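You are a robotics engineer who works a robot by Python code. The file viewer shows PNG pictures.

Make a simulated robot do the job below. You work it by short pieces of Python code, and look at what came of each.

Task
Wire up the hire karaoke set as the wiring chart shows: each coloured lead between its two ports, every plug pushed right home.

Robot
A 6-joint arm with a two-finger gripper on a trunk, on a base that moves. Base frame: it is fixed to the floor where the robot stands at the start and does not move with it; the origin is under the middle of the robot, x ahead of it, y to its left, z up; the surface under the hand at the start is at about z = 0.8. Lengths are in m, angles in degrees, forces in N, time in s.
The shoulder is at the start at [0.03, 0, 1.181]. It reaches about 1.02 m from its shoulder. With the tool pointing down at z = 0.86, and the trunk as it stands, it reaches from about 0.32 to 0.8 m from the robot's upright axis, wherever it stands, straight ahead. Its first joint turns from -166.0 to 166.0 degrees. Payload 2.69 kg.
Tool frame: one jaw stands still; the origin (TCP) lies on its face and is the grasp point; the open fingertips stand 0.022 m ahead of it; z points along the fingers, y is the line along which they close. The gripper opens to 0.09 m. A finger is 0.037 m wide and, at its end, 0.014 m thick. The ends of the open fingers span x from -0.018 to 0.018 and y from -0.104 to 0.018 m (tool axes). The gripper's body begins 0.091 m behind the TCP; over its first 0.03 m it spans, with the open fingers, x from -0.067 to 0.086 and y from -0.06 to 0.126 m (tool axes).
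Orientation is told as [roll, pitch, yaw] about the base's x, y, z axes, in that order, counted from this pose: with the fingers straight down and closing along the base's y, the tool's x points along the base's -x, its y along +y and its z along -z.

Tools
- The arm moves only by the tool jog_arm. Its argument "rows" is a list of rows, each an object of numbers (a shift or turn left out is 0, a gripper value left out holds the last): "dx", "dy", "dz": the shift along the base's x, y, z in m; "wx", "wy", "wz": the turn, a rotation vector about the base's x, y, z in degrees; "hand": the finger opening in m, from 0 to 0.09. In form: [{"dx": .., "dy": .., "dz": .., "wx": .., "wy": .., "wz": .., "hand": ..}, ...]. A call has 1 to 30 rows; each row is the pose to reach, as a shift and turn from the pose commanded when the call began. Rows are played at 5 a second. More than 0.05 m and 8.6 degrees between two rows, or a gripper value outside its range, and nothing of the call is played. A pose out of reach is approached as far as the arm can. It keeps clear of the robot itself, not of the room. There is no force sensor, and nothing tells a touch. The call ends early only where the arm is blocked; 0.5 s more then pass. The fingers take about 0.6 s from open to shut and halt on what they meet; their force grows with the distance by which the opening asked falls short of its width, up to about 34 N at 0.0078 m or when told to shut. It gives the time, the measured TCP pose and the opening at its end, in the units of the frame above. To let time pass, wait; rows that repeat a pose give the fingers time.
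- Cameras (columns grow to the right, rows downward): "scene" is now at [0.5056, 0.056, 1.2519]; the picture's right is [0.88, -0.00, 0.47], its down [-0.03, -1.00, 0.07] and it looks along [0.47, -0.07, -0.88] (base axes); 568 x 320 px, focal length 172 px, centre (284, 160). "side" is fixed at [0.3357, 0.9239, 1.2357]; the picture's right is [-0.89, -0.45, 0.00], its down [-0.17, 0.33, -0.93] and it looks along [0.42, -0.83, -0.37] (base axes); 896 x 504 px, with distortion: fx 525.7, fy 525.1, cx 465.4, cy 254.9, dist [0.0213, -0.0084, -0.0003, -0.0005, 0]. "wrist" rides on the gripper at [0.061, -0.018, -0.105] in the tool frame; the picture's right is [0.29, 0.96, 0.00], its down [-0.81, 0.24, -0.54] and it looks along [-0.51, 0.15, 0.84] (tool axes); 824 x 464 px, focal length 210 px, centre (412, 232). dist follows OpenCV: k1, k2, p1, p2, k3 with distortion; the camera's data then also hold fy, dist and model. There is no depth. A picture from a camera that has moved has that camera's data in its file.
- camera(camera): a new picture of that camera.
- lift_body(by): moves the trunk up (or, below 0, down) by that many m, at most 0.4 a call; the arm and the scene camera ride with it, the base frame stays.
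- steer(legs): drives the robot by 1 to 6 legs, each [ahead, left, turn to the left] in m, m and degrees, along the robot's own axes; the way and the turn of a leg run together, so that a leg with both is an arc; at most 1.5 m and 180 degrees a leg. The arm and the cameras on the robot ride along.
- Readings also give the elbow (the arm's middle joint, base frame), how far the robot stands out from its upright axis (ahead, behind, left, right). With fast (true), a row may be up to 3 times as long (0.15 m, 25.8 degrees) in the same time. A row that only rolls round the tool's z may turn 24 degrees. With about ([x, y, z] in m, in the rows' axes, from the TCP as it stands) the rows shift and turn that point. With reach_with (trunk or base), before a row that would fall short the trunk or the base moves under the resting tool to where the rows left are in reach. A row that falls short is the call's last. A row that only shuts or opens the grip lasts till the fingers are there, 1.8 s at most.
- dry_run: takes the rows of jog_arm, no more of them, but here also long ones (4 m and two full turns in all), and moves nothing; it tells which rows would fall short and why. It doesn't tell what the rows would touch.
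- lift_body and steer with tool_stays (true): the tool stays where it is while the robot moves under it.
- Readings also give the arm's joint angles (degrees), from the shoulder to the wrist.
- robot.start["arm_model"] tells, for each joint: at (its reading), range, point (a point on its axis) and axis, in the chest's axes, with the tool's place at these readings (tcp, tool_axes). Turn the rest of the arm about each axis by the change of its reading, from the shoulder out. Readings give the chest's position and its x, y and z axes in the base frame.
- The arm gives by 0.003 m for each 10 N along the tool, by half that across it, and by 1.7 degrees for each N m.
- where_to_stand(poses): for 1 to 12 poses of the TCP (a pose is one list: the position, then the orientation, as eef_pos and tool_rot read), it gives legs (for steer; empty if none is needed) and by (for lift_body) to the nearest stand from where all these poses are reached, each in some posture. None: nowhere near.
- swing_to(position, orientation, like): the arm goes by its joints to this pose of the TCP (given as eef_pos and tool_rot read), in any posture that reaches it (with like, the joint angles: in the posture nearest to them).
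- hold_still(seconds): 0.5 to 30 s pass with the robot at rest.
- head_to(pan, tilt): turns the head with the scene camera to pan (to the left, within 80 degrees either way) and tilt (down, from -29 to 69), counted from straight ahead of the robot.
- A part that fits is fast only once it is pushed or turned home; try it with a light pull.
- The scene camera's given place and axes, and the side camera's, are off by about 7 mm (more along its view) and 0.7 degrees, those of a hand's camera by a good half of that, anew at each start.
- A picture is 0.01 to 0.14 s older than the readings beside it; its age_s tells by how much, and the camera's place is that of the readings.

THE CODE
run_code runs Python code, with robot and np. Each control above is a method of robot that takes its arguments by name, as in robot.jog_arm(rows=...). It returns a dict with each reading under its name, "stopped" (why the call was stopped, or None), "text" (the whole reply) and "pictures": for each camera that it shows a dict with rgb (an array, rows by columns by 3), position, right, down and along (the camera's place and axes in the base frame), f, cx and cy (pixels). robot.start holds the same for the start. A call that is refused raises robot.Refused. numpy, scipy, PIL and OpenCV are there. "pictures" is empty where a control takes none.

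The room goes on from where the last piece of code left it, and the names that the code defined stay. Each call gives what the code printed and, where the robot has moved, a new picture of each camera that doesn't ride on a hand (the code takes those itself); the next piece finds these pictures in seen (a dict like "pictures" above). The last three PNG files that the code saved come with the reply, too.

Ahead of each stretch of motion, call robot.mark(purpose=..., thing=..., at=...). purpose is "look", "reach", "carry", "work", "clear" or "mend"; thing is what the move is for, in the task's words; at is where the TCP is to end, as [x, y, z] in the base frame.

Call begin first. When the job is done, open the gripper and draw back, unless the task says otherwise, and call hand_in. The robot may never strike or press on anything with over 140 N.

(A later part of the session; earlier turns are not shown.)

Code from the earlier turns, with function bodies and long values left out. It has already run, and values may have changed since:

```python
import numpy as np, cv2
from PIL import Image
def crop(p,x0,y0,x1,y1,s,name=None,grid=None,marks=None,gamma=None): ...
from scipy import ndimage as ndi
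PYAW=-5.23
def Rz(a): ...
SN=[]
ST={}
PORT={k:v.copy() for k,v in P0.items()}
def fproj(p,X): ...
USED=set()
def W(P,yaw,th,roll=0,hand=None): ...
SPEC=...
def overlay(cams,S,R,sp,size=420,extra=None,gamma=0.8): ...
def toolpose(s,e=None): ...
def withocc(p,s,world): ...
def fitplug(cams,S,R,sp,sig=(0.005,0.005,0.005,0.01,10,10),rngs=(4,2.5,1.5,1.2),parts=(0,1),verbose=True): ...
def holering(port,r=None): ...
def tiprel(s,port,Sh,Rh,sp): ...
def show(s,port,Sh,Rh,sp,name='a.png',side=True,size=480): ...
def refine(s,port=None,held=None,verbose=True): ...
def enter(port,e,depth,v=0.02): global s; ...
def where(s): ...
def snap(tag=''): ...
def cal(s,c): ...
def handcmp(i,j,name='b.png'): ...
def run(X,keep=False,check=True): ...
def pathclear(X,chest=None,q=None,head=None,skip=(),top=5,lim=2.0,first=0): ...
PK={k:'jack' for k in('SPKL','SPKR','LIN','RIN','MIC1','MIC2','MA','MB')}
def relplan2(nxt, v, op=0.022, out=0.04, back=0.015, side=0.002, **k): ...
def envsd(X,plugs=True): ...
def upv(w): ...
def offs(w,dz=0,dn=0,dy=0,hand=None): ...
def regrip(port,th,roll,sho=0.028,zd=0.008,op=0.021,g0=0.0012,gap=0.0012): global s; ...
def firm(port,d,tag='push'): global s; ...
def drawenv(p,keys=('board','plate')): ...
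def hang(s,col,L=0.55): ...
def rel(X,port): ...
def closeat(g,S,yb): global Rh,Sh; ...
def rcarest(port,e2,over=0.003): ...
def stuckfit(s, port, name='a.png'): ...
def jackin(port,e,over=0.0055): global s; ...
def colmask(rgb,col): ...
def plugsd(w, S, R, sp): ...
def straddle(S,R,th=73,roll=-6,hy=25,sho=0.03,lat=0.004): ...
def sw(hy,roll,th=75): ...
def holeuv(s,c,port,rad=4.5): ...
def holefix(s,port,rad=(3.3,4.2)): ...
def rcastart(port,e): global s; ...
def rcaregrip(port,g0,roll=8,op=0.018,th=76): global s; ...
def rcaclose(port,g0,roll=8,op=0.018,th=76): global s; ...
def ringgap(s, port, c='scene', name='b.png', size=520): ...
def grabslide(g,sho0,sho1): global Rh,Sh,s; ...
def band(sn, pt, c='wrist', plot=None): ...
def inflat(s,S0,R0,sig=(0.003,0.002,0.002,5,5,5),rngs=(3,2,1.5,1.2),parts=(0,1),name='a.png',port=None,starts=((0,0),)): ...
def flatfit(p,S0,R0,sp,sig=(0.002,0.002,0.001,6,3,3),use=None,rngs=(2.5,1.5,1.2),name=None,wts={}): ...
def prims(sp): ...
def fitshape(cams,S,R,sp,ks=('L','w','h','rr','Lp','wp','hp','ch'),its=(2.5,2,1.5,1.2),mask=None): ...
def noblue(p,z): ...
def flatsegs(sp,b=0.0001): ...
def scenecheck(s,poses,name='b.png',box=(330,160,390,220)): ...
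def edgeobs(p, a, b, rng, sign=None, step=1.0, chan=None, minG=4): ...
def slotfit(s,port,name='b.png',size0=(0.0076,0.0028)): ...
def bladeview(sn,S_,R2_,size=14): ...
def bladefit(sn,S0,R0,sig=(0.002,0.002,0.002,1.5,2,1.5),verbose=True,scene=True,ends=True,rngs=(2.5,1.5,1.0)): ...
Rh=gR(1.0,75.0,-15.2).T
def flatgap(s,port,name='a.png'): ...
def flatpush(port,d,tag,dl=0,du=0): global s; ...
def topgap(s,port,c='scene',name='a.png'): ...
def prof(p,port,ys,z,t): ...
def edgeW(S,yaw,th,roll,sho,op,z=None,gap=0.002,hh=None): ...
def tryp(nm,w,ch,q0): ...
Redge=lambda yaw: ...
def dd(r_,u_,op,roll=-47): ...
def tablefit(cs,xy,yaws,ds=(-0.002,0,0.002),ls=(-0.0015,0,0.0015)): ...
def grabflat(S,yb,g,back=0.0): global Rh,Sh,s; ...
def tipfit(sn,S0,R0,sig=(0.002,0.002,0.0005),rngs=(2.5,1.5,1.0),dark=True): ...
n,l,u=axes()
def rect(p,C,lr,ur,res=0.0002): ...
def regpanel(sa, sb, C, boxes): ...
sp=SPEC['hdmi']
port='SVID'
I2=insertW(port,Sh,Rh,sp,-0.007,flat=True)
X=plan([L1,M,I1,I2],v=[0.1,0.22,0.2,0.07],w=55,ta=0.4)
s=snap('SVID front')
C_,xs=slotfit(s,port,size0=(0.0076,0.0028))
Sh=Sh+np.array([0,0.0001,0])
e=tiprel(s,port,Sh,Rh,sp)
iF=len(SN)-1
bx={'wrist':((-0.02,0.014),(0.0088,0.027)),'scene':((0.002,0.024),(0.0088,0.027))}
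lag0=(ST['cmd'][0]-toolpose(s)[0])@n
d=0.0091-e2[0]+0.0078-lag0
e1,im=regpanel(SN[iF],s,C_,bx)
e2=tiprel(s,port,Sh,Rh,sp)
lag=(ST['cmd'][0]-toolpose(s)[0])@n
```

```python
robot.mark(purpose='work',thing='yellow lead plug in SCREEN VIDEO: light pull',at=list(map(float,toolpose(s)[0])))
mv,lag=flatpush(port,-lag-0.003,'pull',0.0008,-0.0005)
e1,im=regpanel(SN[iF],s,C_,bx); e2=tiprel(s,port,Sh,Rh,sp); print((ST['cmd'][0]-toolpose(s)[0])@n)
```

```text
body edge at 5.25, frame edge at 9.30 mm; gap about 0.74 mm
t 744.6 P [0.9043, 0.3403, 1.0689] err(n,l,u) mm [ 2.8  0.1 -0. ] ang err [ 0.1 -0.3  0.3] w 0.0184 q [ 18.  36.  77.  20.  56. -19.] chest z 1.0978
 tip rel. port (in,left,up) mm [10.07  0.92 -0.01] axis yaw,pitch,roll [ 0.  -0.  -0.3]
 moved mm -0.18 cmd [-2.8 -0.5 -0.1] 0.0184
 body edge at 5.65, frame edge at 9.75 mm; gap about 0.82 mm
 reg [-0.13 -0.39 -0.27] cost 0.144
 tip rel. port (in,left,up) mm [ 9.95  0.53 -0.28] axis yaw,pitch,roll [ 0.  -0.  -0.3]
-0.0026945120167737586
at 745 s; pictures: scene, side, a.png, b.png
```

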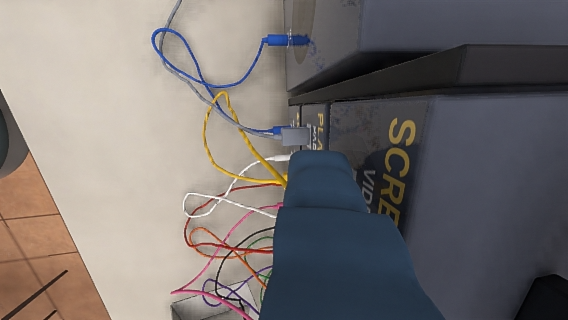

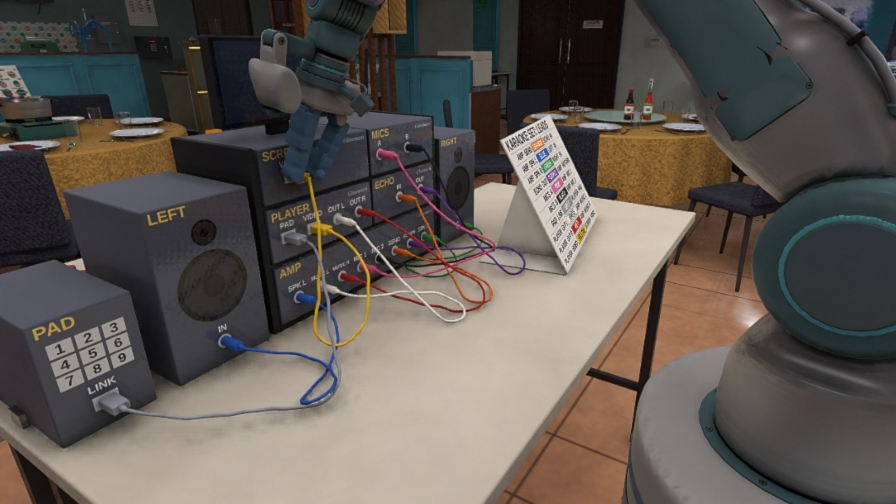

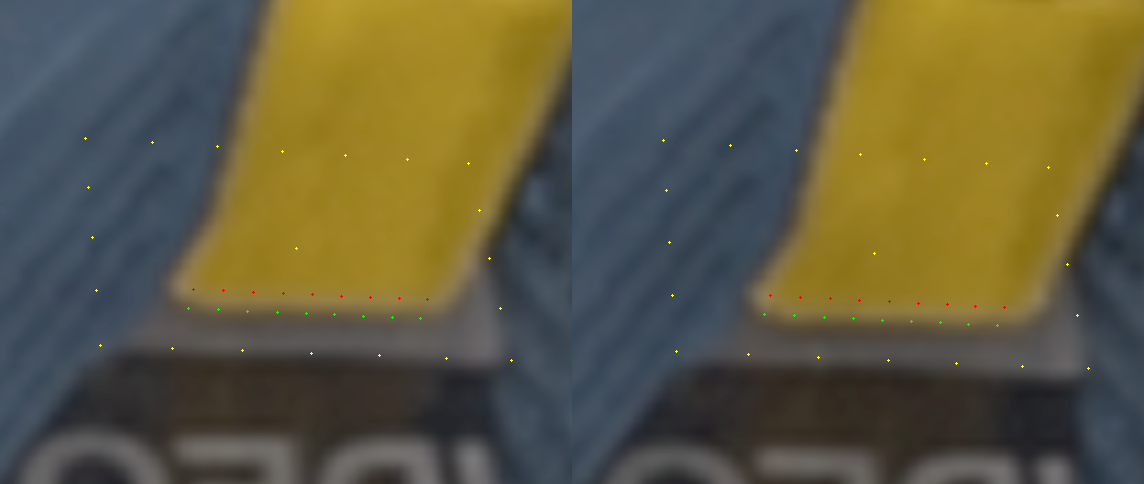

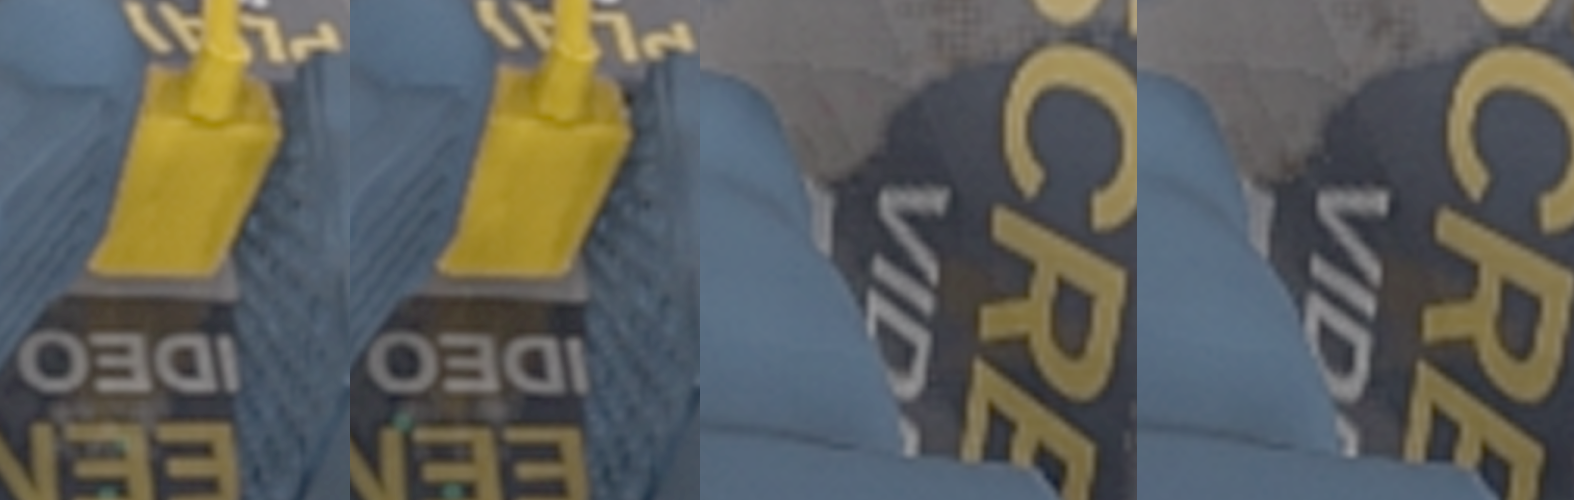

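```python
USED.add('SVID')
import io,contextlib
print([(i,q['tag']) for i,q in enumerate(SN)])
```

```text
[(0, 'start'), (1, 'head0'), (2, 'steer1'), (3, 'lift1'), (4, 'blue pre'), (5, 'blue at'), (6, 'blue closed'), (7, 'blue lifted'), (8, 'blue SPKL pre'), (9, 'blue SPKL in5'), (10, 'blue SPKL home'), (11, 'blue SPKL pull'), (12, 'blue2 high'), (13, 'blue2 pre'), (14, 'blue2 lifted'), (15, 'blue2 LIN pre'), (16, 'LIN in'), (17, 'LIN home'), (18, 'LIN pull'), (19, 'LIN pull'), (20, 'white pre'), (21, 'white lifted'), (22, 'white pre2'), (23, 'white closed'), (24, 'white probe'), (25, 'white pre3'), (26, 'white closed3'), (27, 'white hi'), (28, 'white pre4'), (29, 'white pre4b'), (30, 'white closed4'), (31, 'white hi2'), (32, 'white pre5'), (33, 'white mid5'), (34, 'white closed5'), (35, 'white lifted5'), (36, 'white high'), (37, 'white down'), (38, 'reorient'), (39, 'h2 a'), (40, 'h2 b'), (41, 'h2 c'), (42, 'green pre'), (43, 'green lifted'), (44, 'green high'), (45, 'green high2'), (46, 'green drv'), (47, 'green w2'), (48, 'green w2b'), (49, 'green drag'), (50, 'RIN pre'), (51, 'RIN in'), (52, 'RIN home'), (53, 'RIN pull'), (54, 'green2 pre'), (55, 'green2 held'), (56, 'green2 regrip'), (57, 'green2 turned'), (58, 'green2 regrip2'), (59, 'green2 lifted'), (60, 'SPKR pre'), (61, 'SPKR in'), (62, 'SPKR home'), (63, 'SPKR pull'), (64, 'green done'), (65, 'purple1 pre'), (66, 'purple1 lifted'), (67, 'RET pre'), (68, 'purple high'), (69, 'purple laid'), (70, 'chart nudged'), (71, 'RET pre2'), (72, 'RET in'), (73, 'RET level'), (74, 'RET home'), (75, 'RET pull'), (76, 'RET pull'), (77, 'purple2 above'), (78, 'purple2 dragged'), (79, 'purple2 pre'), (80, 'purple2 closed'), (81, 'purple2 turned'), (82, 'purple2 regrip'), (83, 'purple2 lifted'), (84, 'EOUT pre'), (85, 'EOUT in'),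 (86, 'EOUT level'), (87, 'EOUT home'), (88, 'EOUT pull'), (89, 'EOUT push2'), (90, 'EOUT firm again'), (91, 'EOUT released'), (92, 'RET regrip pre'), (93, 'RET regrip'), (94, 'RET push5'), (95, 'RET push8'), (96, 'RET pull2'), (97, 'SPKR regrip pre'), (98, 'SPKR regrip'), (99, 'SPKR push'), (100, 'SPKR push2'), (101, 'EOUT regrip pre'), (102, 'orange far'), (103, 'orange1 pre'), (104, 'orange1 closed'), (105, 'orange1 lifted'), (106, 'orange mid'), (107, 'orange high'), (108, 'orange high2'), (109, 'orange drv'), (110, 'orange hang'), (111, 'orange laid'), (112, 'SEND pre'), (113, 'SEND in'), (114, 'SEND level'), (115, 'SEND home'), (116, 'SEND stuck'), (117, 'SEND regrip'), (118, 'SEND push'), (119, 'SEND push2'), (120, 'SEND pull'), (121, 'orange2 pre'), (122, 'orange2 slid'), (123, 'orange2 closed'), (124, 'EIN pre'), (125, 'EIN in'), (126, 'EIN level'), (127, 'EIN home'), (128, 'EIN stuck'), (129, 'EIN regrip'), (130, 'EIN push'), (131, 'EIN pull'), (132, 'black1 pre'), (133, 'black1 closed'), (134, 'black1 lifted'), (135, 'MIC2 pre'), (136, 'MIC2 in'), (137, 'MIC2 home'), (138, 'MIC2 pull'), (139, 'black edge'), (140, 'black dragged'), (141, 'black2 pre'), (142, 'black2 pre'), (143, 'black2 pre'), (144, 'black2 closed'), (145, 'MB pre'), (146, 'MB in'), (147, 'MB home'), (148, 'MB pull'), (149, 'pink1 pre'), (150, 'pink1 closed'), (151, 'pink1 lifted'), (152, 'pink hang'), (153, 'MA pre'), (154, 'MA in'), (155, 'MA home'), (156, 'MA pull'), (157, 'pink2 pre'), (158, 'pink2 swung'), (159, 'pink2 closed'), (160, 'pink2 lifted'), (161, 'MIC1 pre'), (162, 'MIC1 pre2'), (163, 'MIC1 in'), (164, 'MIC1 home'), (165, 'MIC1 push2'), (166, 'MIC1 pull'), (167, 'MIC1 after'), (168, 'red1 pre'), (169, 'red1 closed'), (170, 'red1 mid'), (171, 'red1 mid2'), (172, 'red1 mid3'), (173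, 'MUSR pre'), (174, 'MUSR in'), (175, 'MUSR level'), (176, 'MUSR astride'), (177, 'MUSR regrip'), (178, 'MUSR push'), (179, 'MUSR pull'), (180, 'MUSR push2'), (181, 'red2 pre'), (182, 'red2 slid'), (183, 'red2 astride b'), (184, 'red2 held'), (185, 'OUTR pre'), (186, 'OUTR in'), (187, 'OUTR level'), (188, 'OUTR astride'), (189, 'OUTR regrip'), (190, 'OUTR push'), (191, 'OUTR pull'), (192, 'white1 pre'), (193, 'white1 held'), (194, 'MUSL pre'), (195, 'MUSL in'), (196, 'MUSL level'), (197, 'MUSL astride'), (198, 'MUSL regrip'), (199, 'MUSL push'), (200, 'MUSL pull'), (201, 'white2 pre'), (202, 'white2 held'), (203, 'OUTL pre'), (204, 'OUTL in'), (205, 'OUTL level'), (206, 'OUTL astride'), (207, 'OUTL regrip'), (208, 'OUTL push'), (209, 'OUTL push2'), (210, 'OUTL pull'), (211, 'yellow1 pre'), (212, 'yellow1 held'), (213, 'yellow1 lifted'), (214, 'yellow hang'), (215, 'yellow hang2'), (216, 'yellow laid'), (217, 'PVID pre'), (218, 'PVID in'), (219, 'PVID home'), (220, 'PVID push2'), (221, 'PVID push3'), (222, 'PVID pull'), (223, 'PVID after'), (224, 'grey far'), (225, 'grey1 pre'), (226, 'grey1 held'), (227, 'grey1 lifted'), (228, 'grey hang'), (229, 'grey drv'), (230, 'grey laid'), (231, 'greyA flat'), (232, 'greyA held'), (233, 'PPAD pre'), (234, 'PPAD in'), (235, 'PPAD home'), (236, 'PPAD pull'), (237, 'LIN pre'), (238, 'LIN regrip'), (239, 'LIN push'), (240, 'LIN pull'), (241, 'grey B pre'), (242, 'flat held'), (243, 'LINK front'), (244, 'LINK in'), (245, 'LINK home'), (246, 'LINK pull'), (247, 'yellow B pre'), (248, 'flat held'), (249, 'SVID front'), (250, 'SVID in'), (251, 'SVID home'), (252, 'SVID pull')]
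at 745 s; pictures: none, as the robot has not moved
```

```python
last=dict(SPKL=11,LIN=239,RIN=52,SPKR=100,RET=95,EOUT=90,SEND=119,EIN=130,MIC2=137,MB=147,MA=155,MIC1=165,MUSR=180,OUTR=190,MUSL=199,OUTL=209)
AUD={}
for k,i0 in last.items():
    res=[]
    for i in range(i0,len(SN)):
        sn=SN[i]
        for c in('wrist','scene'):
            try: p=cal(sn,c)
            except Exception: continue
            cp=np.array(p['position']); v=PORT[k]-cp; d=np.linalg.norm(v)
            if d>0.2 or v@np.array(p['along'])<0.4*d: continue
            ang=np.degrees(np.arccos(v@n/d))
            if ang<30 or ang>72: continue
            uv=fproj(p,PORT[k][None])[0]; H_,W_=p['rgb'].shape[:2]
            if not(15<uv[0]<W_-15 and 15<uv[1]<H_-15): continue
            buf=io.StringIO()
            try:
                with contextlib.redirect_stdout(buf): g,im=ringgap(sn,k,c,None,size=260)
            except Exception as ex: continue
            t=buf.getvalue().split(); j=t.index('n'); n1,n2=int(t[j+1]),int(t[j+2])
            if n1>=24 and n2>=20: res.append((i,c[0],round(d,2),round(ang),round(float(g),2),im))
    AUD[k]=res; gs=[r[4] for r in res]
    print(k,PK[k],'n',len(res),'median',np.median(gs).round(2) if gs else None,[r[:5] for r in res[-6:]])
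```

```text
SPKL jack n 22 median 0.48 [(199, 's', np.float64(0.09), 52, 0.35), (200, 's', np.float64(0.09), 51, 0.38), (237, 'w', np.float64(0.2), 50, 0.47), (238, 'w', np.float64(0.18), 47, 0.54), (239, 'w', np.float64(0.18), 48, 0.48), (240, 'w', np.float64(0.18), 48, 0.55)]
LIN jack n 4 median -0.12 [(239, 's', np.float64(0.12), 59, -0.2), (240, 's', np.float64(0.12), 59, -0.14), (245, 'w', np.float64(0.2), 53, -0.05), (246, 'w', np.float64(0.2), 53, -0.09)]
RIN jack n 0 median None []
SPKR jack n 9 median 0.3 [(115, 'w', np.float64(0.18), 52, 0.3), (116, 'w', np.float64(0.2), 49, 0.35), (117, 'w', np.float64(0.19), 48, 0.2), (118, 'w', np.float64(0.18), 50, 0.29), (119, 'w', np.float64(0.18), 50, 0.15), (120, 'w', np.float64(0.18), 50, 0.13)]
RET rca n 8 median -0.34 [(97, 's', np.float64(0.1), 44, -0.31), (98, 's', np.float64(0.09), 32, -0.37), (99, 's', np.float64(0.09), 33, -0.56), (100, 's', np.float64(0.09), 33, -0.32), (137, 'w', np.float64(0.19), 54, -0.16), (138, 'w', np.float64(0.19), 53, 0.0)]
EOUT rca n 5 median 0.26 [(101, 'w', np.float64(0.17), 46, 0.56), (114, 'w', np.float64(0.15), 37, 0.15), (115, 'w', np.float64(0.14), 38, 0.26), (116, 'w', np.float64(0.16), 35, 0.07), (127, 'w', np.float64(0.17), 47, 0.74)]
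SEND rca n 12 median -0.24 [(129, 's', np.float64(0.19), 71, -0.25), (157, 'w', np.float64(0.16), 41, -0.1), (158, 'w', np.float64(0.16), 35, -0.43), (164, 'w', np.float64(0.19), 44, 0.17), (165, 'w', np.float64(0.19), 44, 0.17), (166, 'w', np.float64(0.19), 43, 0.19)]
EIN rca n 12 median 0.25 [(186, 'w', np.float64(0.2), 51, 0.19), (187, 'w', np.float64(0.19), 53, 0.25), (188, 'w', np.float64(0.19), 50, 0.25), (189, 'w', np.float64(0.19), 50, 0.32), (190, 'w', np.float64(0.19), 52, 0.26), (191, 'w', np.float64(0.19), 52, 0.25)]
MIC2 jack n 9 median 0.29 [(175, 'w', np.float64(0.19), 51, 0.29), (176, 'w', np.float64(0.19), 48, 0.27), (177, 'w', np.float64(0.19), 47, 0.18), (178, 'w', np.float64(0.18), 50, 0.22), (179, 'w', np.float64(0.18), 49, 0.33), (180, 'w', np.float64(0.18), 50, 0.31)]
MB jack n 2 median 0.24 [(155, 'w', np.float64(0.17), 44, 0.28), (156, 'w', np.float64(0.17), 44, 0.21)]
MA jack n 4 median 0.46 [(203, 'w', np.float64(0.17), 40, 0.55), (206, 'w', np.float64(0.16), 42, 0.46), (207, 'w', np.float64(0.17), 42, 0.26), (210, 'w', np.float64(0.16), 43, 0.45)]
MIC1 jack n 12 median 0.05 [(195, 'w', np.float64(0.18), 48, 0.09), (196, 'w', np.float64(0.18), 50, 0.01), (197, 'w', np.float64(0.18), 47, 0.21), (198, 'w', np.float64(0.18), 46, -0.02), (199, 'w', np.float64(0.18), 49, -0.1), (200, 'w', np.float64(0.18), 48, 0.02)]
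MUSR rca n 12 median 0.04 [(189, 's', np.float64(0.18), 70, -0.26), (191, 's', np.float64(0.18), 72, -0.16), (203, 's', np.float64(0.2), 69, -0.17), (204, 's', np.float64(0.2), 71, 0.0), (206, 's', np.float64(0.2), 72, 0.13), (207, 's', np.float64(0.2), 72, 0.23)]
OUTR rca n 12 median 0.38 [(219, 'w', np.float64(0.17), 47, 0.39), (220, 'w', np.float64(0.17), 47, 0.38), (221, 'w', np.float64(0.17), 46, 0.37), (222, 'w', np.float64(0.17), 45, 0.42), (235, 'w', np.float64(0.2), 53, 0.32), (236, 'w', np.float64(0.2), 53, 0.39)]
MUSL rca n 2 median -0.78 [(203, 's', np.float64(0.19), 68, -1.03), (207, 's', np.float64(0.19), 71, -0.54)]
OUTL rca n 0 median None []
at 745 s; pictures: none, as the robot has not moved
```

```python
k='RIN'; rows=[]
for i in range(50,135):
    sn=SN[i]
    for c in('wrist','scene'):
        p=cal(sn,c); cp=np.array(p['position']); v=PORT[k]-cp; d=np.linalg.norm(v)
        if d>0.30 or v@np.array(p['along'])<0.3*d: continue
        ang=np.degrees(np.arccos(v@n/d)); uv=fproj(p,PORT[k][None])[0]; H_,W_=p['rgb'].shape[:2]
        if not(10<uv[0]<W_-10 and 10<uv[1]<H_-10): continue
        buf=io.StringIO()
        try:
            with contextlib.redirect_stdout(buf): g,im=ringgap(sn,k,c,None,size=330)
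        except Exception as ex: continue
        t=buf.getvalue().split(); j=t.index('n'); n1,n2=int(t[j+1]),int(t[j+2])
        if n1>=10: 
            cv2.putText(im,'%d %s %.2f'%(i,c[0],g),(5,20),0,0.7,(255,255,255),2); rows.append(im); print(i,sn['tag'],c,round(d,2),round(ang),round(g,2),n1,n2)
rows=rows[:24]
while len(rows)%6: rows.append(np.zeros_like(rows[0]))
Image.fromarray(np.vstack([np.hstack(rows[j:j+6]) for j in range(0,len(rows),6)])).save('a.png')
```

```text
50 RIN pre wrist 0.19 34 1.94 37 0
50 RIN pre scene 0.14 47 3.91 36 12
51 RIN in wrist 0.18 36 5.16 37 12
51 RIN in scene 0.14 51 2.2 35 5
52 RIN home wrist 0.16 41 -5.32 17 0
52 RIN home scene 0.12 60 -0.4 12 11
53 RIN pull wrist 0.16 41 0.81 16 2
53 RIN pull scene 0.12 60 -0.28 12 9
60 SPKR pre wrist 0.25 53 0.3 35 31
61 SPKR in wrist 0.24 55 0.01 35 31
62 SPKR home wrist 0.23 60 0.05 33 30
63 SPKR pull wrist 0.23 60 0.05 33 30
67 RET pre wrist 0.25 59 -0.26 34 31
69 purple laid wrist 0.3 40 -0.24 34 20
70 chart nudged wrist 0.3 40 -0.14 34 19
71 RET pre2 wrist 0.25 58 -0.11 34 31
72 RET in wrist 0.25 60 -0.25 34 31
73 RET level wrist 0.25 61 -0.19 33 30
74 RET home wrist 0.25 62 0.0 34 30
75 RET pull wrist 0.25 61 -0.08 34 30
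76 RET pull wrist 0.25 61 -0.22 34 30
84 EOUT pre wrist 0.3 63 0.6 33 31
85 EOUT in wrist 0.3 65 0.56 33 31
86 EOUT level wrist 0.3 66 0.59 33 30
87 EOUT home wrist 0.3 66 0.7 33 30
88 EOUT pull wrist 0.3 66 0.87 33 31
89 EOUT push2 wrist 0.3 67 0.49 33 31
90 EOUT firm again wrist 0.3 67 0.52 33 31
92 RET regrip pre wrist 0.3 66 0.45 34 30
93 RET regrip wrist 0.27 64 0.05 34 31
94 RET push5 wrist 0.27 64 0.0 34 31
95 RET push8 wrist 0.27 65 0.1 34 31
96 RET pull2 wrist 0.27 64 0.12 34 31
97 SPKR regrip pre wrist 0.26 57 -0.04 35 31
98 SPKR regrip wrist 0.24 54 -0.36 35 31
99 SPKR push wrist 0.24 54 -0.02 35 31
100 SPKR push2 wrist 0.24 54 -0.17 35 31
112 SEND pre wrist 0.29 63 0.03 26 28
113 SEND in wrist 0.29 64 -0.03 34 31
114 SEND level wrist 0.29 66 -0.21 30 30
115 SEND home wrist 0.29 67 -0.25 25 30
116 SEND stuck wrist 0.3 64 -0.23 21 21
117 SEND regrip wrist 0.29 65 -0.01 34 31
118 SEND push wrist 0.29 66 -0.17 32 31
119 SEND push2 wrist 0.29 66 -0.21 29 31
120 SEND pull wrist 0.29 66 -0.05 34 31
at 745 s; pictures: a.png
```

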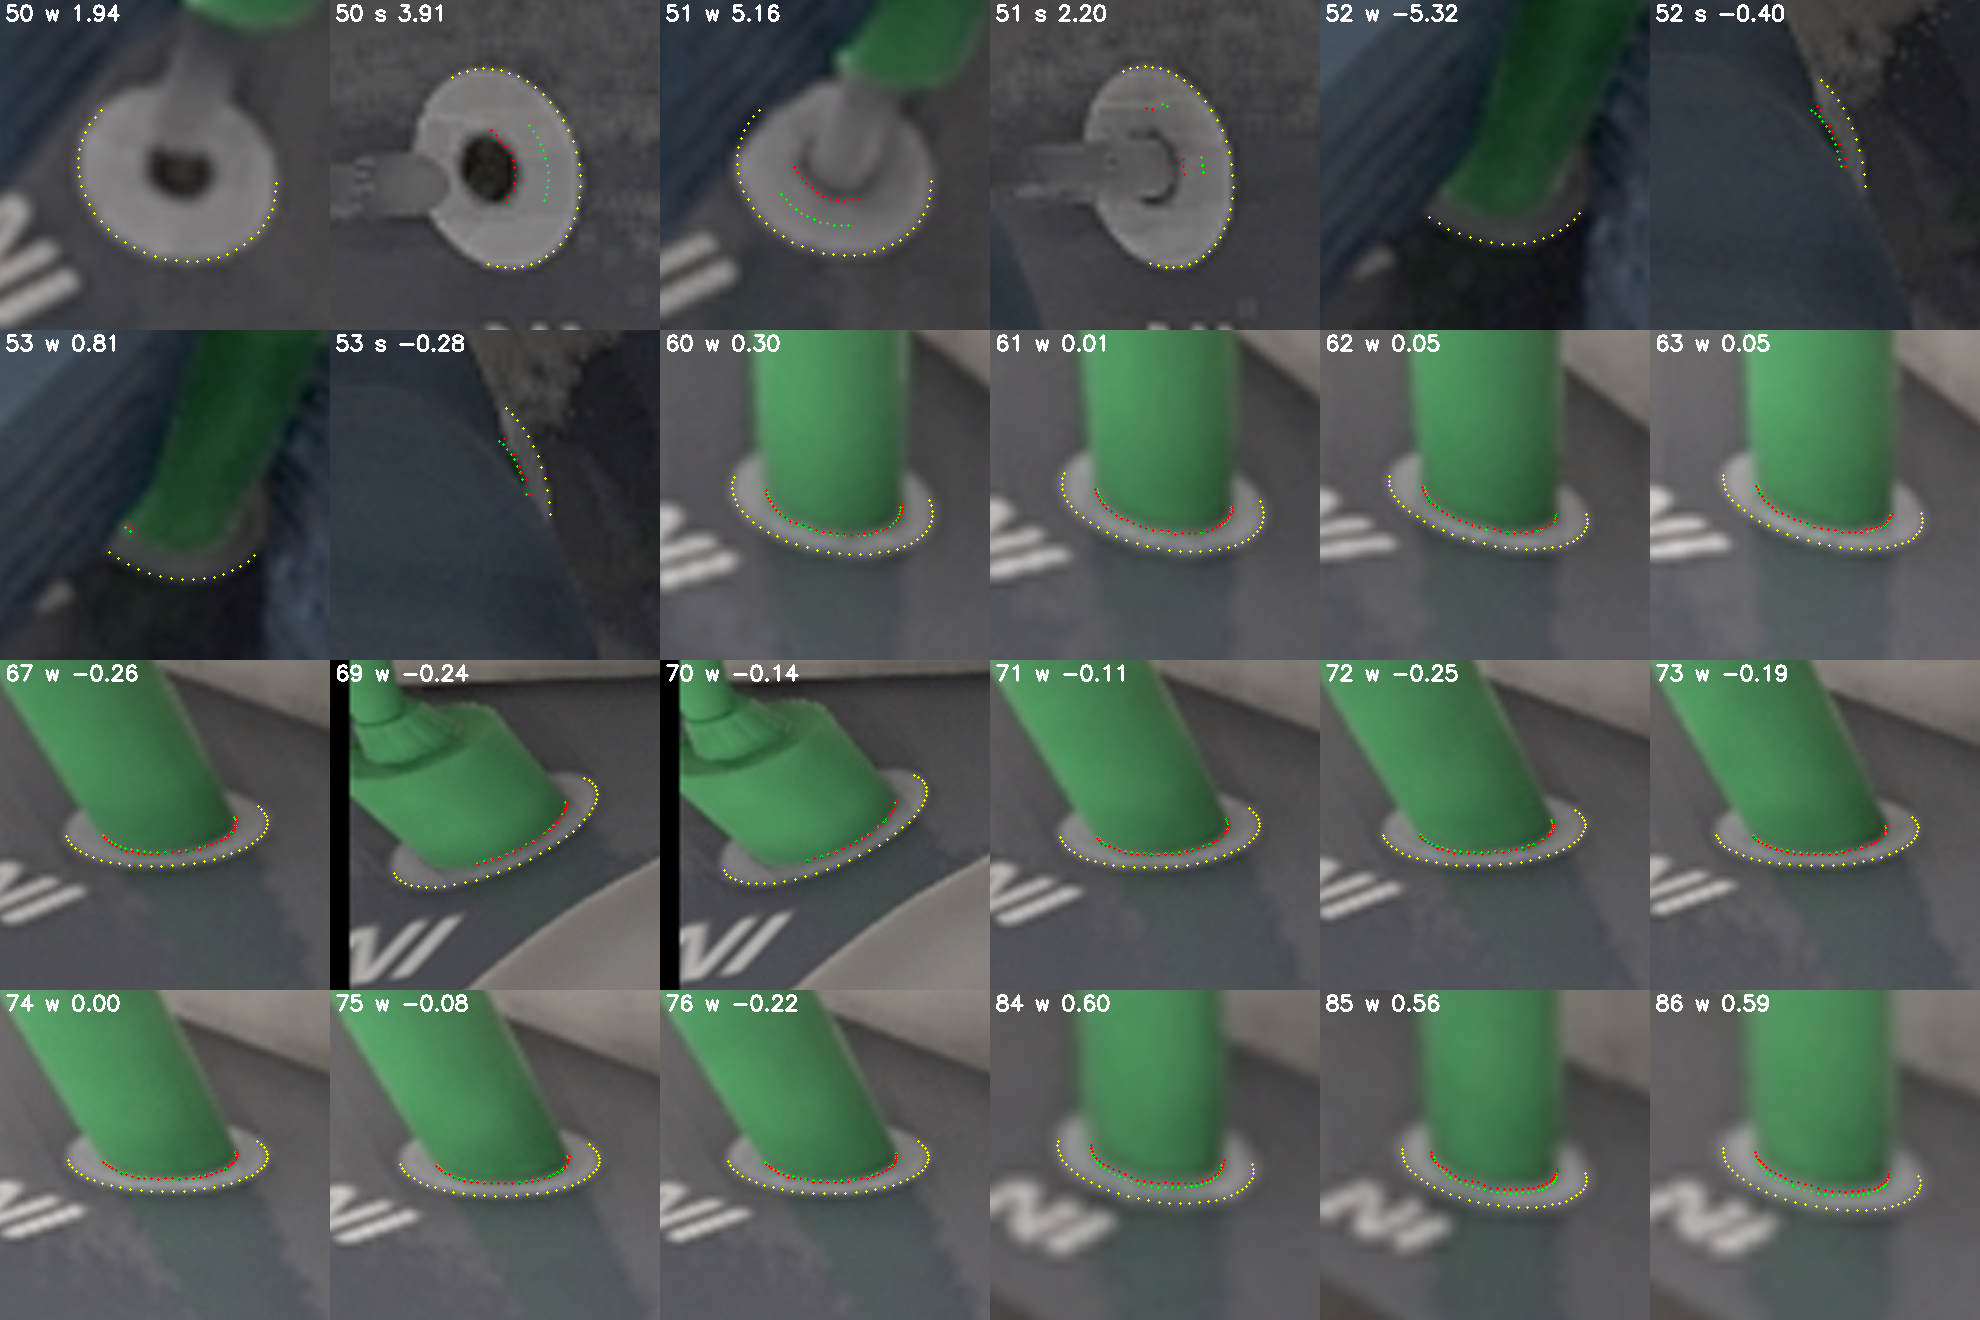

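```python
q=SPEC['rca']; ims=[]
for k,lst in (('MUSL',[(237,'wrist'),(238,'wrist'),(240,'wrist')]),('OUTL',[(219,'wrist'),(222,'wrist'),(236,'wrist')]),('OUTR',[(219,'wrist'),(222,'wrist'),(236,'wrist')])):
    row=[]
    for i,c in lst:
        p=withocc(cal(SN[i],c),SN[i],True)
        S_,R_=fitplug([p],PORT[k]-n*0.001,Rz(PYAW),q,sig=(0.003,0.0006,0.0006,0.01,1,1),rngs=(2.5,1.5,1.2),parts=(0,),verbose=False)
        print(k,i,c,'gap %.2f'%((PORT[k]-S_)@n*1000))
        row.append(overlay([p],PORT[k],Rz(PYAW),q,500,extra=holering(k)))
    ims.append(np.hstack(row))
Image.fromarray(np.vstack(ims)).save('a.png')
```

```text
MUSL 237 wrist gap 0.10
MUSL 238 wrist gap 0.02
MUSL 240 wrist gap -0.01
OUTL 219 wrist gap 1.89
OUTL 222 wrist gap 2.08
OUTL 236 wrist gap 0.97
OUTR 219 wrist gap 2.77
OUTR 222 wrist gap 3.38
OUTR 236 wrist gap 2.03
at 745 s; pictures: a.png
```

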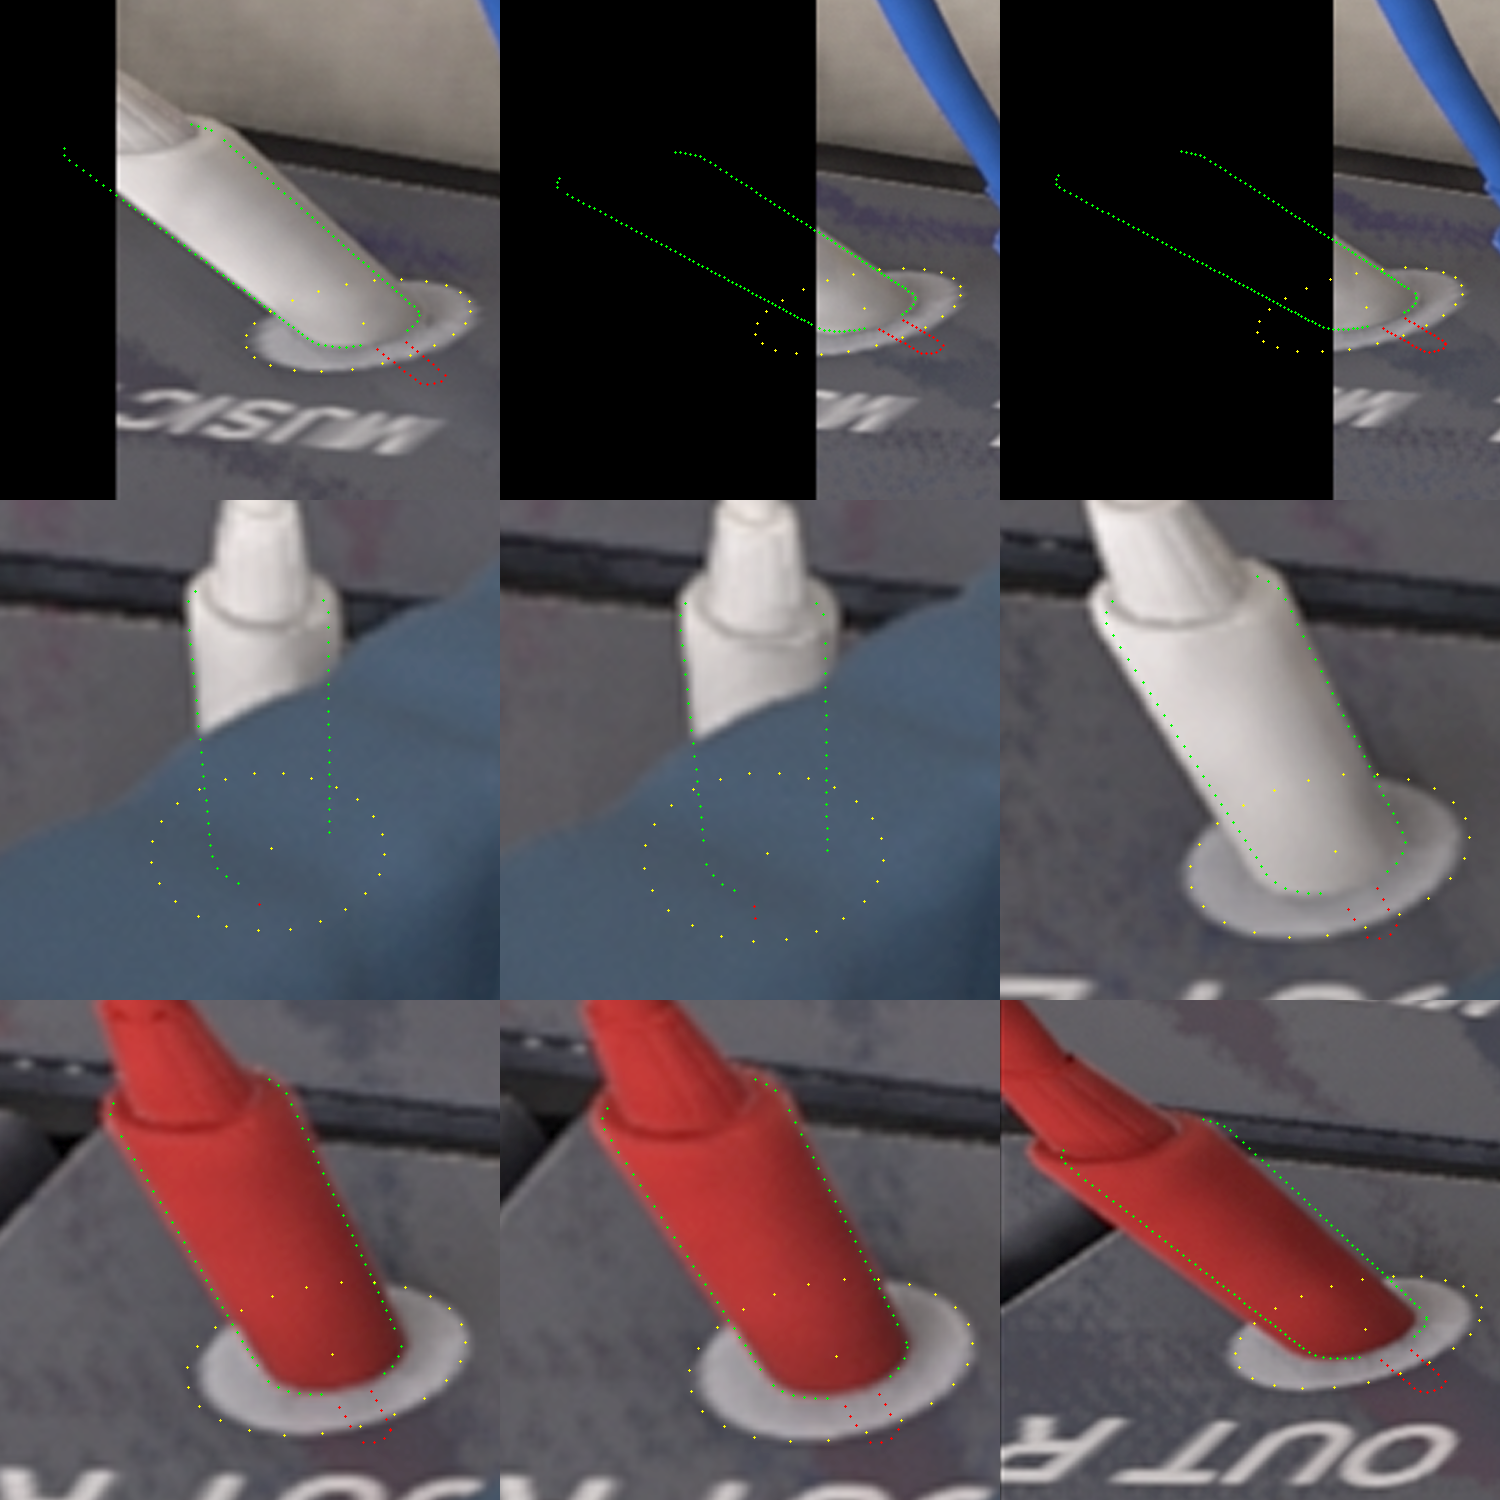

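```python
s=SN[-1]
P_,R_=toolpose(s); F=W([0.70,0.36,1.15],PYAW,70,-8,0.08)
X=relplan2([F],[0.2],op=0.027,out=0.04,back=0.015,side=0.002,w=40,ta=0.4)
print(X.round(3)); ok=pathclear(X,first=4)
if ok:
    robot.mark(purpose='clear',thing='karaoke set: let go of the yellow plug and draw back',at=list(map(float,F[:3])))
    run(X); s=snap('final'); where(s)
    Image.fromarray(cal(s,'wrist')['rgb']).save('a.png')
    Image.fromarray(crop(cal(s,'side'),0,100,620,460,3,gamma=0.8)).save('b.png')
```

```text
[[  0.904   0.34    1.069  -5.41   75.091 -13.896   0.027]
 [  0.904   0.341   1.069  -5.41   75.091 -13.896   0.027]
 [  0.904   0.34    1.071  -5.41   75.091 -13.896   0.027]
 [  0.902   0.339   1.08   -5.41   75.091 -13.896   0.027]
 [  0.894   0.337   1.095  -5.41   75.058 -13.858   0.027]
 [  0.874   0.338   1.109  -5.412  74.662 -13.399   0.031]
 [  0.842   0.341   1.119  -5.417  73.827 -12.433   0.04 ]
 [  0.806   0.346   1.127  -5.422  72.858 -11.31    0.05 ]
 [  0.77    0.351   1.135  -5.427  71.889 -10.187   0.06 ]
 [  0.734   0.355   1.142  -5.432  70.923  -9.069   0.07 ]
 [  0.709   0.359   1.148  -5.435  70.237  -8.275   0.08 ]
 [  0.7     0.36    1.15   -5.437  70.     -8.      0.08 ]]
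rows 12 ok True qmin [ 17.   2.  76.  17.  47. -22.] qmax [ 20.  36. 114.  20.  59. -18.] step [0. 6. 8. 1. 3. 1.] end [ 20.   2. 114.  17.  47. -22.] err 0.0
 clear [(14.8, 'fix', 'stack', 4), (16.6, 'fix', 'SVID', 4), (18.3, 'mov', 'stack', 4), (22.4, 'mov', 'SVID', 4), (66.4, 'fix', 'mon', 4)]
t 747.3 P [0.6995, 0.3622, 1.1479] err(n,l,u) mm [-0.7  2.1 -2.1] ang err [-0.1 -0.3  0. ] w 0.08 q [ 20.   2. 115.  17.  46. -22.] chest z 1.0982
 tool [0.6997 0.3617 1.148 ] cmd None par [-5.5 69.7 -8. ] w 0.08
at 747 s; pictures: scene, side, a.png, b.png
```

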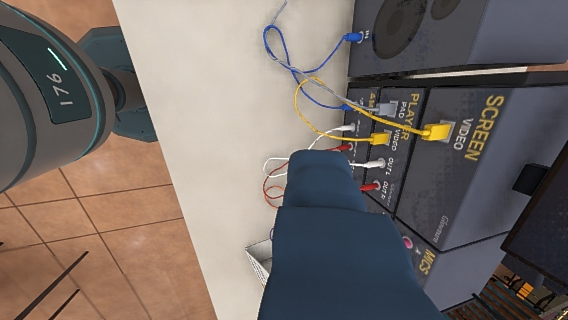

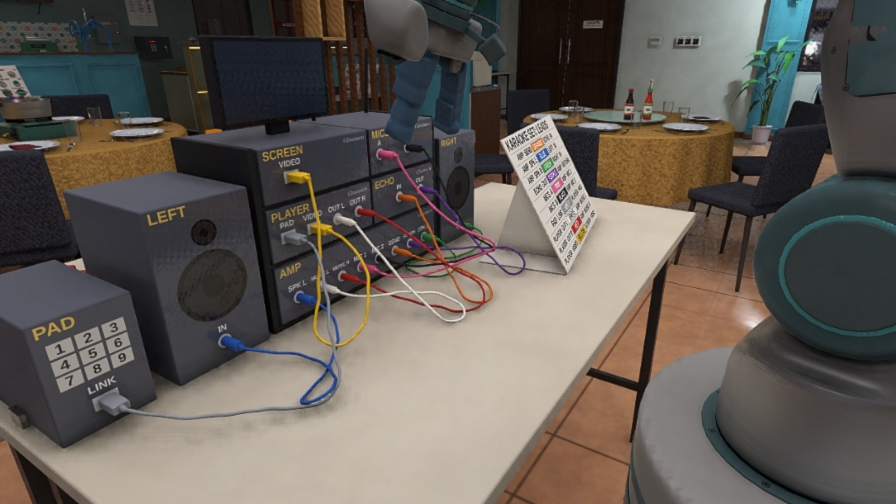

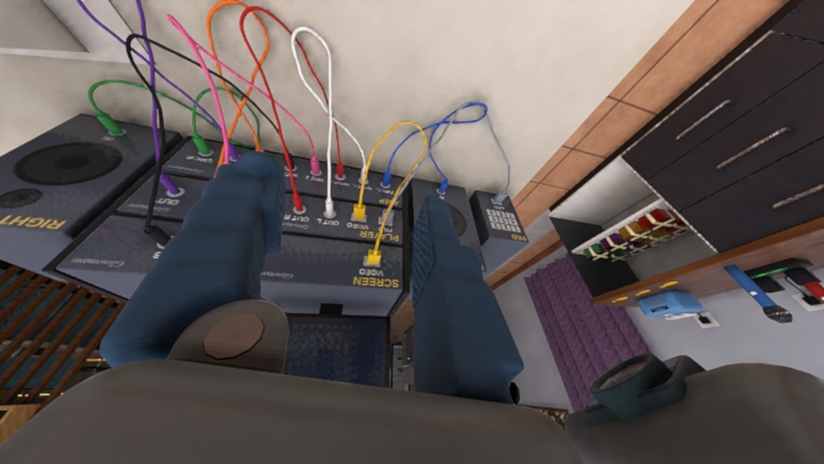

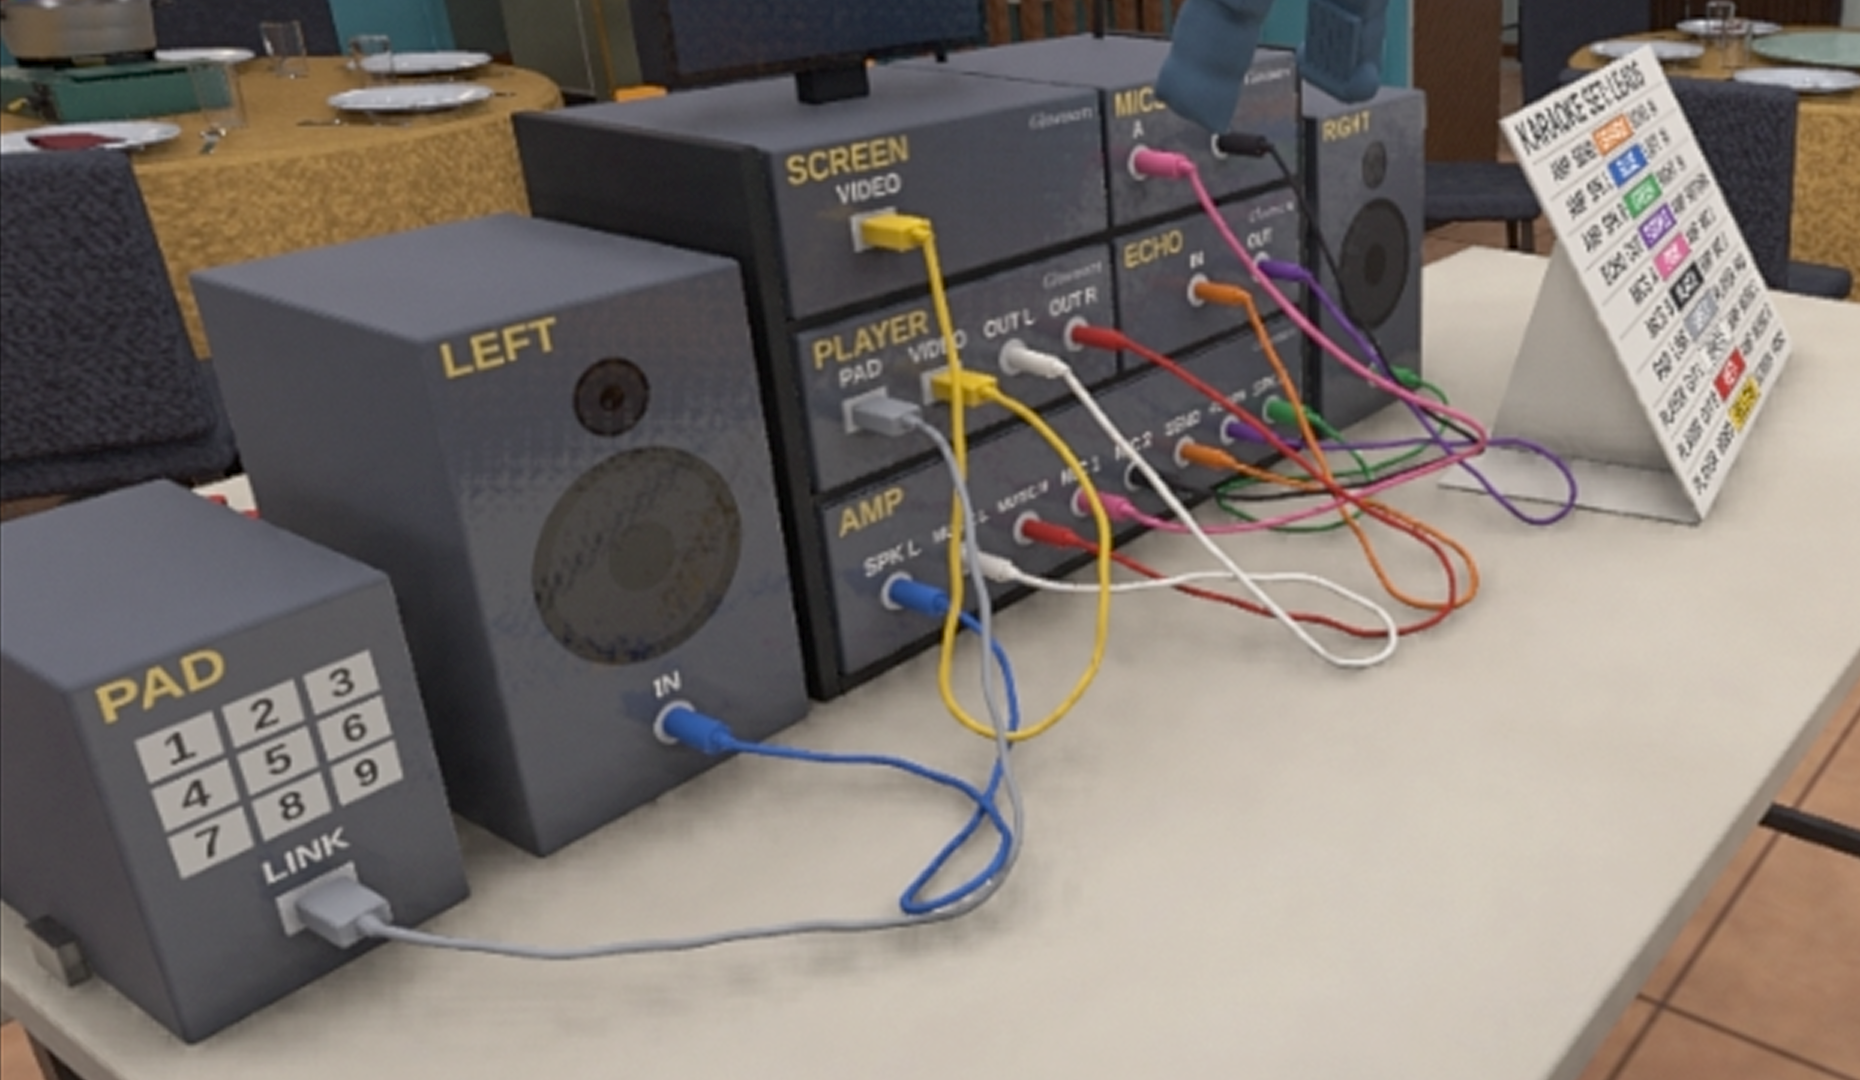

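```python
last.update(PVID=222,PPAD=236,LINK=246,SVID=252)
p=cal(s,'side'); now=p['rgb']; tiles=[]
for k,i0 in last.items():
    q=SPEC[PK[k]]; a=fproj(p,np.array([PORT[k],PORT[k]-n*0.033])); pxmm=np.linalg.norm(a[1]-a[0])/33; c=a.mean(0); h=int(np.linalg.norm(a[1]-a[0])/2+7)
    x0,y0=int(c[0])-h,int(c[1])-h; T=now[y0:y0+2*h,x0:x0+2*h].astype(np.float32)
    m=np.zeros((2*h,2*h),np.uint8); cv2.line(m,tuple((a[0]-[x0,y0]).round().astype(int).tolist()),tuple((a[1]-[x0,y0]).round().astype(int).tolist()),1,int(pxmm*22+3))
    best=None
    for i in range(i0+1,len(SN)):
        O=SN[i]['side']['rgb'][y0:y0+2*h,x0:x0+2*h].astype(np.float32); cc=np.corrcoef(O[m>0].ravel(),T[m>0].ravel())[0,1]
        if cc>0.8: best=(i,O,cc); break
    if best is None: best=(len(SN)-1,T,1.0)
    i,O,cc=best; ax=(a[1]-a[0])/33
    def cost(t):
        Os=np.stack([ndi.shift(O[...,j],(ax[1]*t,ax[0]*t),order=3,mode='nearest') for j in range(3)],-1); return 1-np.corrcoef(Os[m>0].ravel(),T[m>0].ravel())[0,1]
    ts=np.arange(-4,4.01,0.1); t=ts[np.argmin([cost(t) for t in ts])]
    print(k,'ref',i,'corr %.2f'%cc,'moved out by %.1f mm'%t)
    im=np.vstack([cv2.resize(np.clip(z*1.25,0,255).astype(np.uint8),(190,190),interpolation=cv2.INTER_CUBIC) for z in(O,T)]); cv2.putText(im,k,(4,18),0,0.6,(255,255,255),2); tiles.append(im)
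Image.fromarray(np.vstack([np.hstack(tiles[:10]),np.hstack(tiles[10:])])).save('a.png')
Image.fromarray(np.vstack([SN[0]['side']['rgb'],now])).save('b.png')
Image.fromarray(crop(cal(s,'wrist'),60,0,530,290,4,gamma=0.8)).save('c.png')
```

```text
SPKL ref 12 corr 0.81 moved out by -0.2 mm
LIN ref 243 corr 1.00 moved out by 0.0 mm
RIN ref 164 corr 0.91 moved out by 1.2 mm
SPKR ref 127 corr 0.85 moved out by -1.5 mm
RET ref 189 corr 0.99 moved out by 0.1 mm
EOUT ref 104 corr 0.80 moved out by 0.1 mm
SEND ref 124 corr 0.99 moved out by 0.0 mm
EIN ref 134 corr 0.99 moved out by 0.1 mm
MIC2 ref 203 corr 0.86 moved out by 2.1 mm
MB ref 151 corr 0.89 moved out by 0.0 mm
MA ref 160 corr 0.87 moved out by 0.4 mm
MIC1 ref 249 corr 0.93 moved out by 1.3 mm
MUSR ref 181 corr 0.99 moved out by 0.0 mm
OUTR ref 213 corr 1.00 moved out by 0.0 mm
MUSL ref 203 corr 0.86 moved out by -0.2 mm
OUTL ref 213 corr 1.00 moved out by 0.1 mm
PVID ref 223 corr 0.96 moved out by 0.0 mm
PPAD ref 237 corr 0.81 moved out by -0.5 mm
LINK ref 247 corr 0.99 moved out by 0.1 mm
SVID ref 253 corr 1.00 moved out by 0.0 mm
at 747 s; pictures: a.png, b.png, c.png
```

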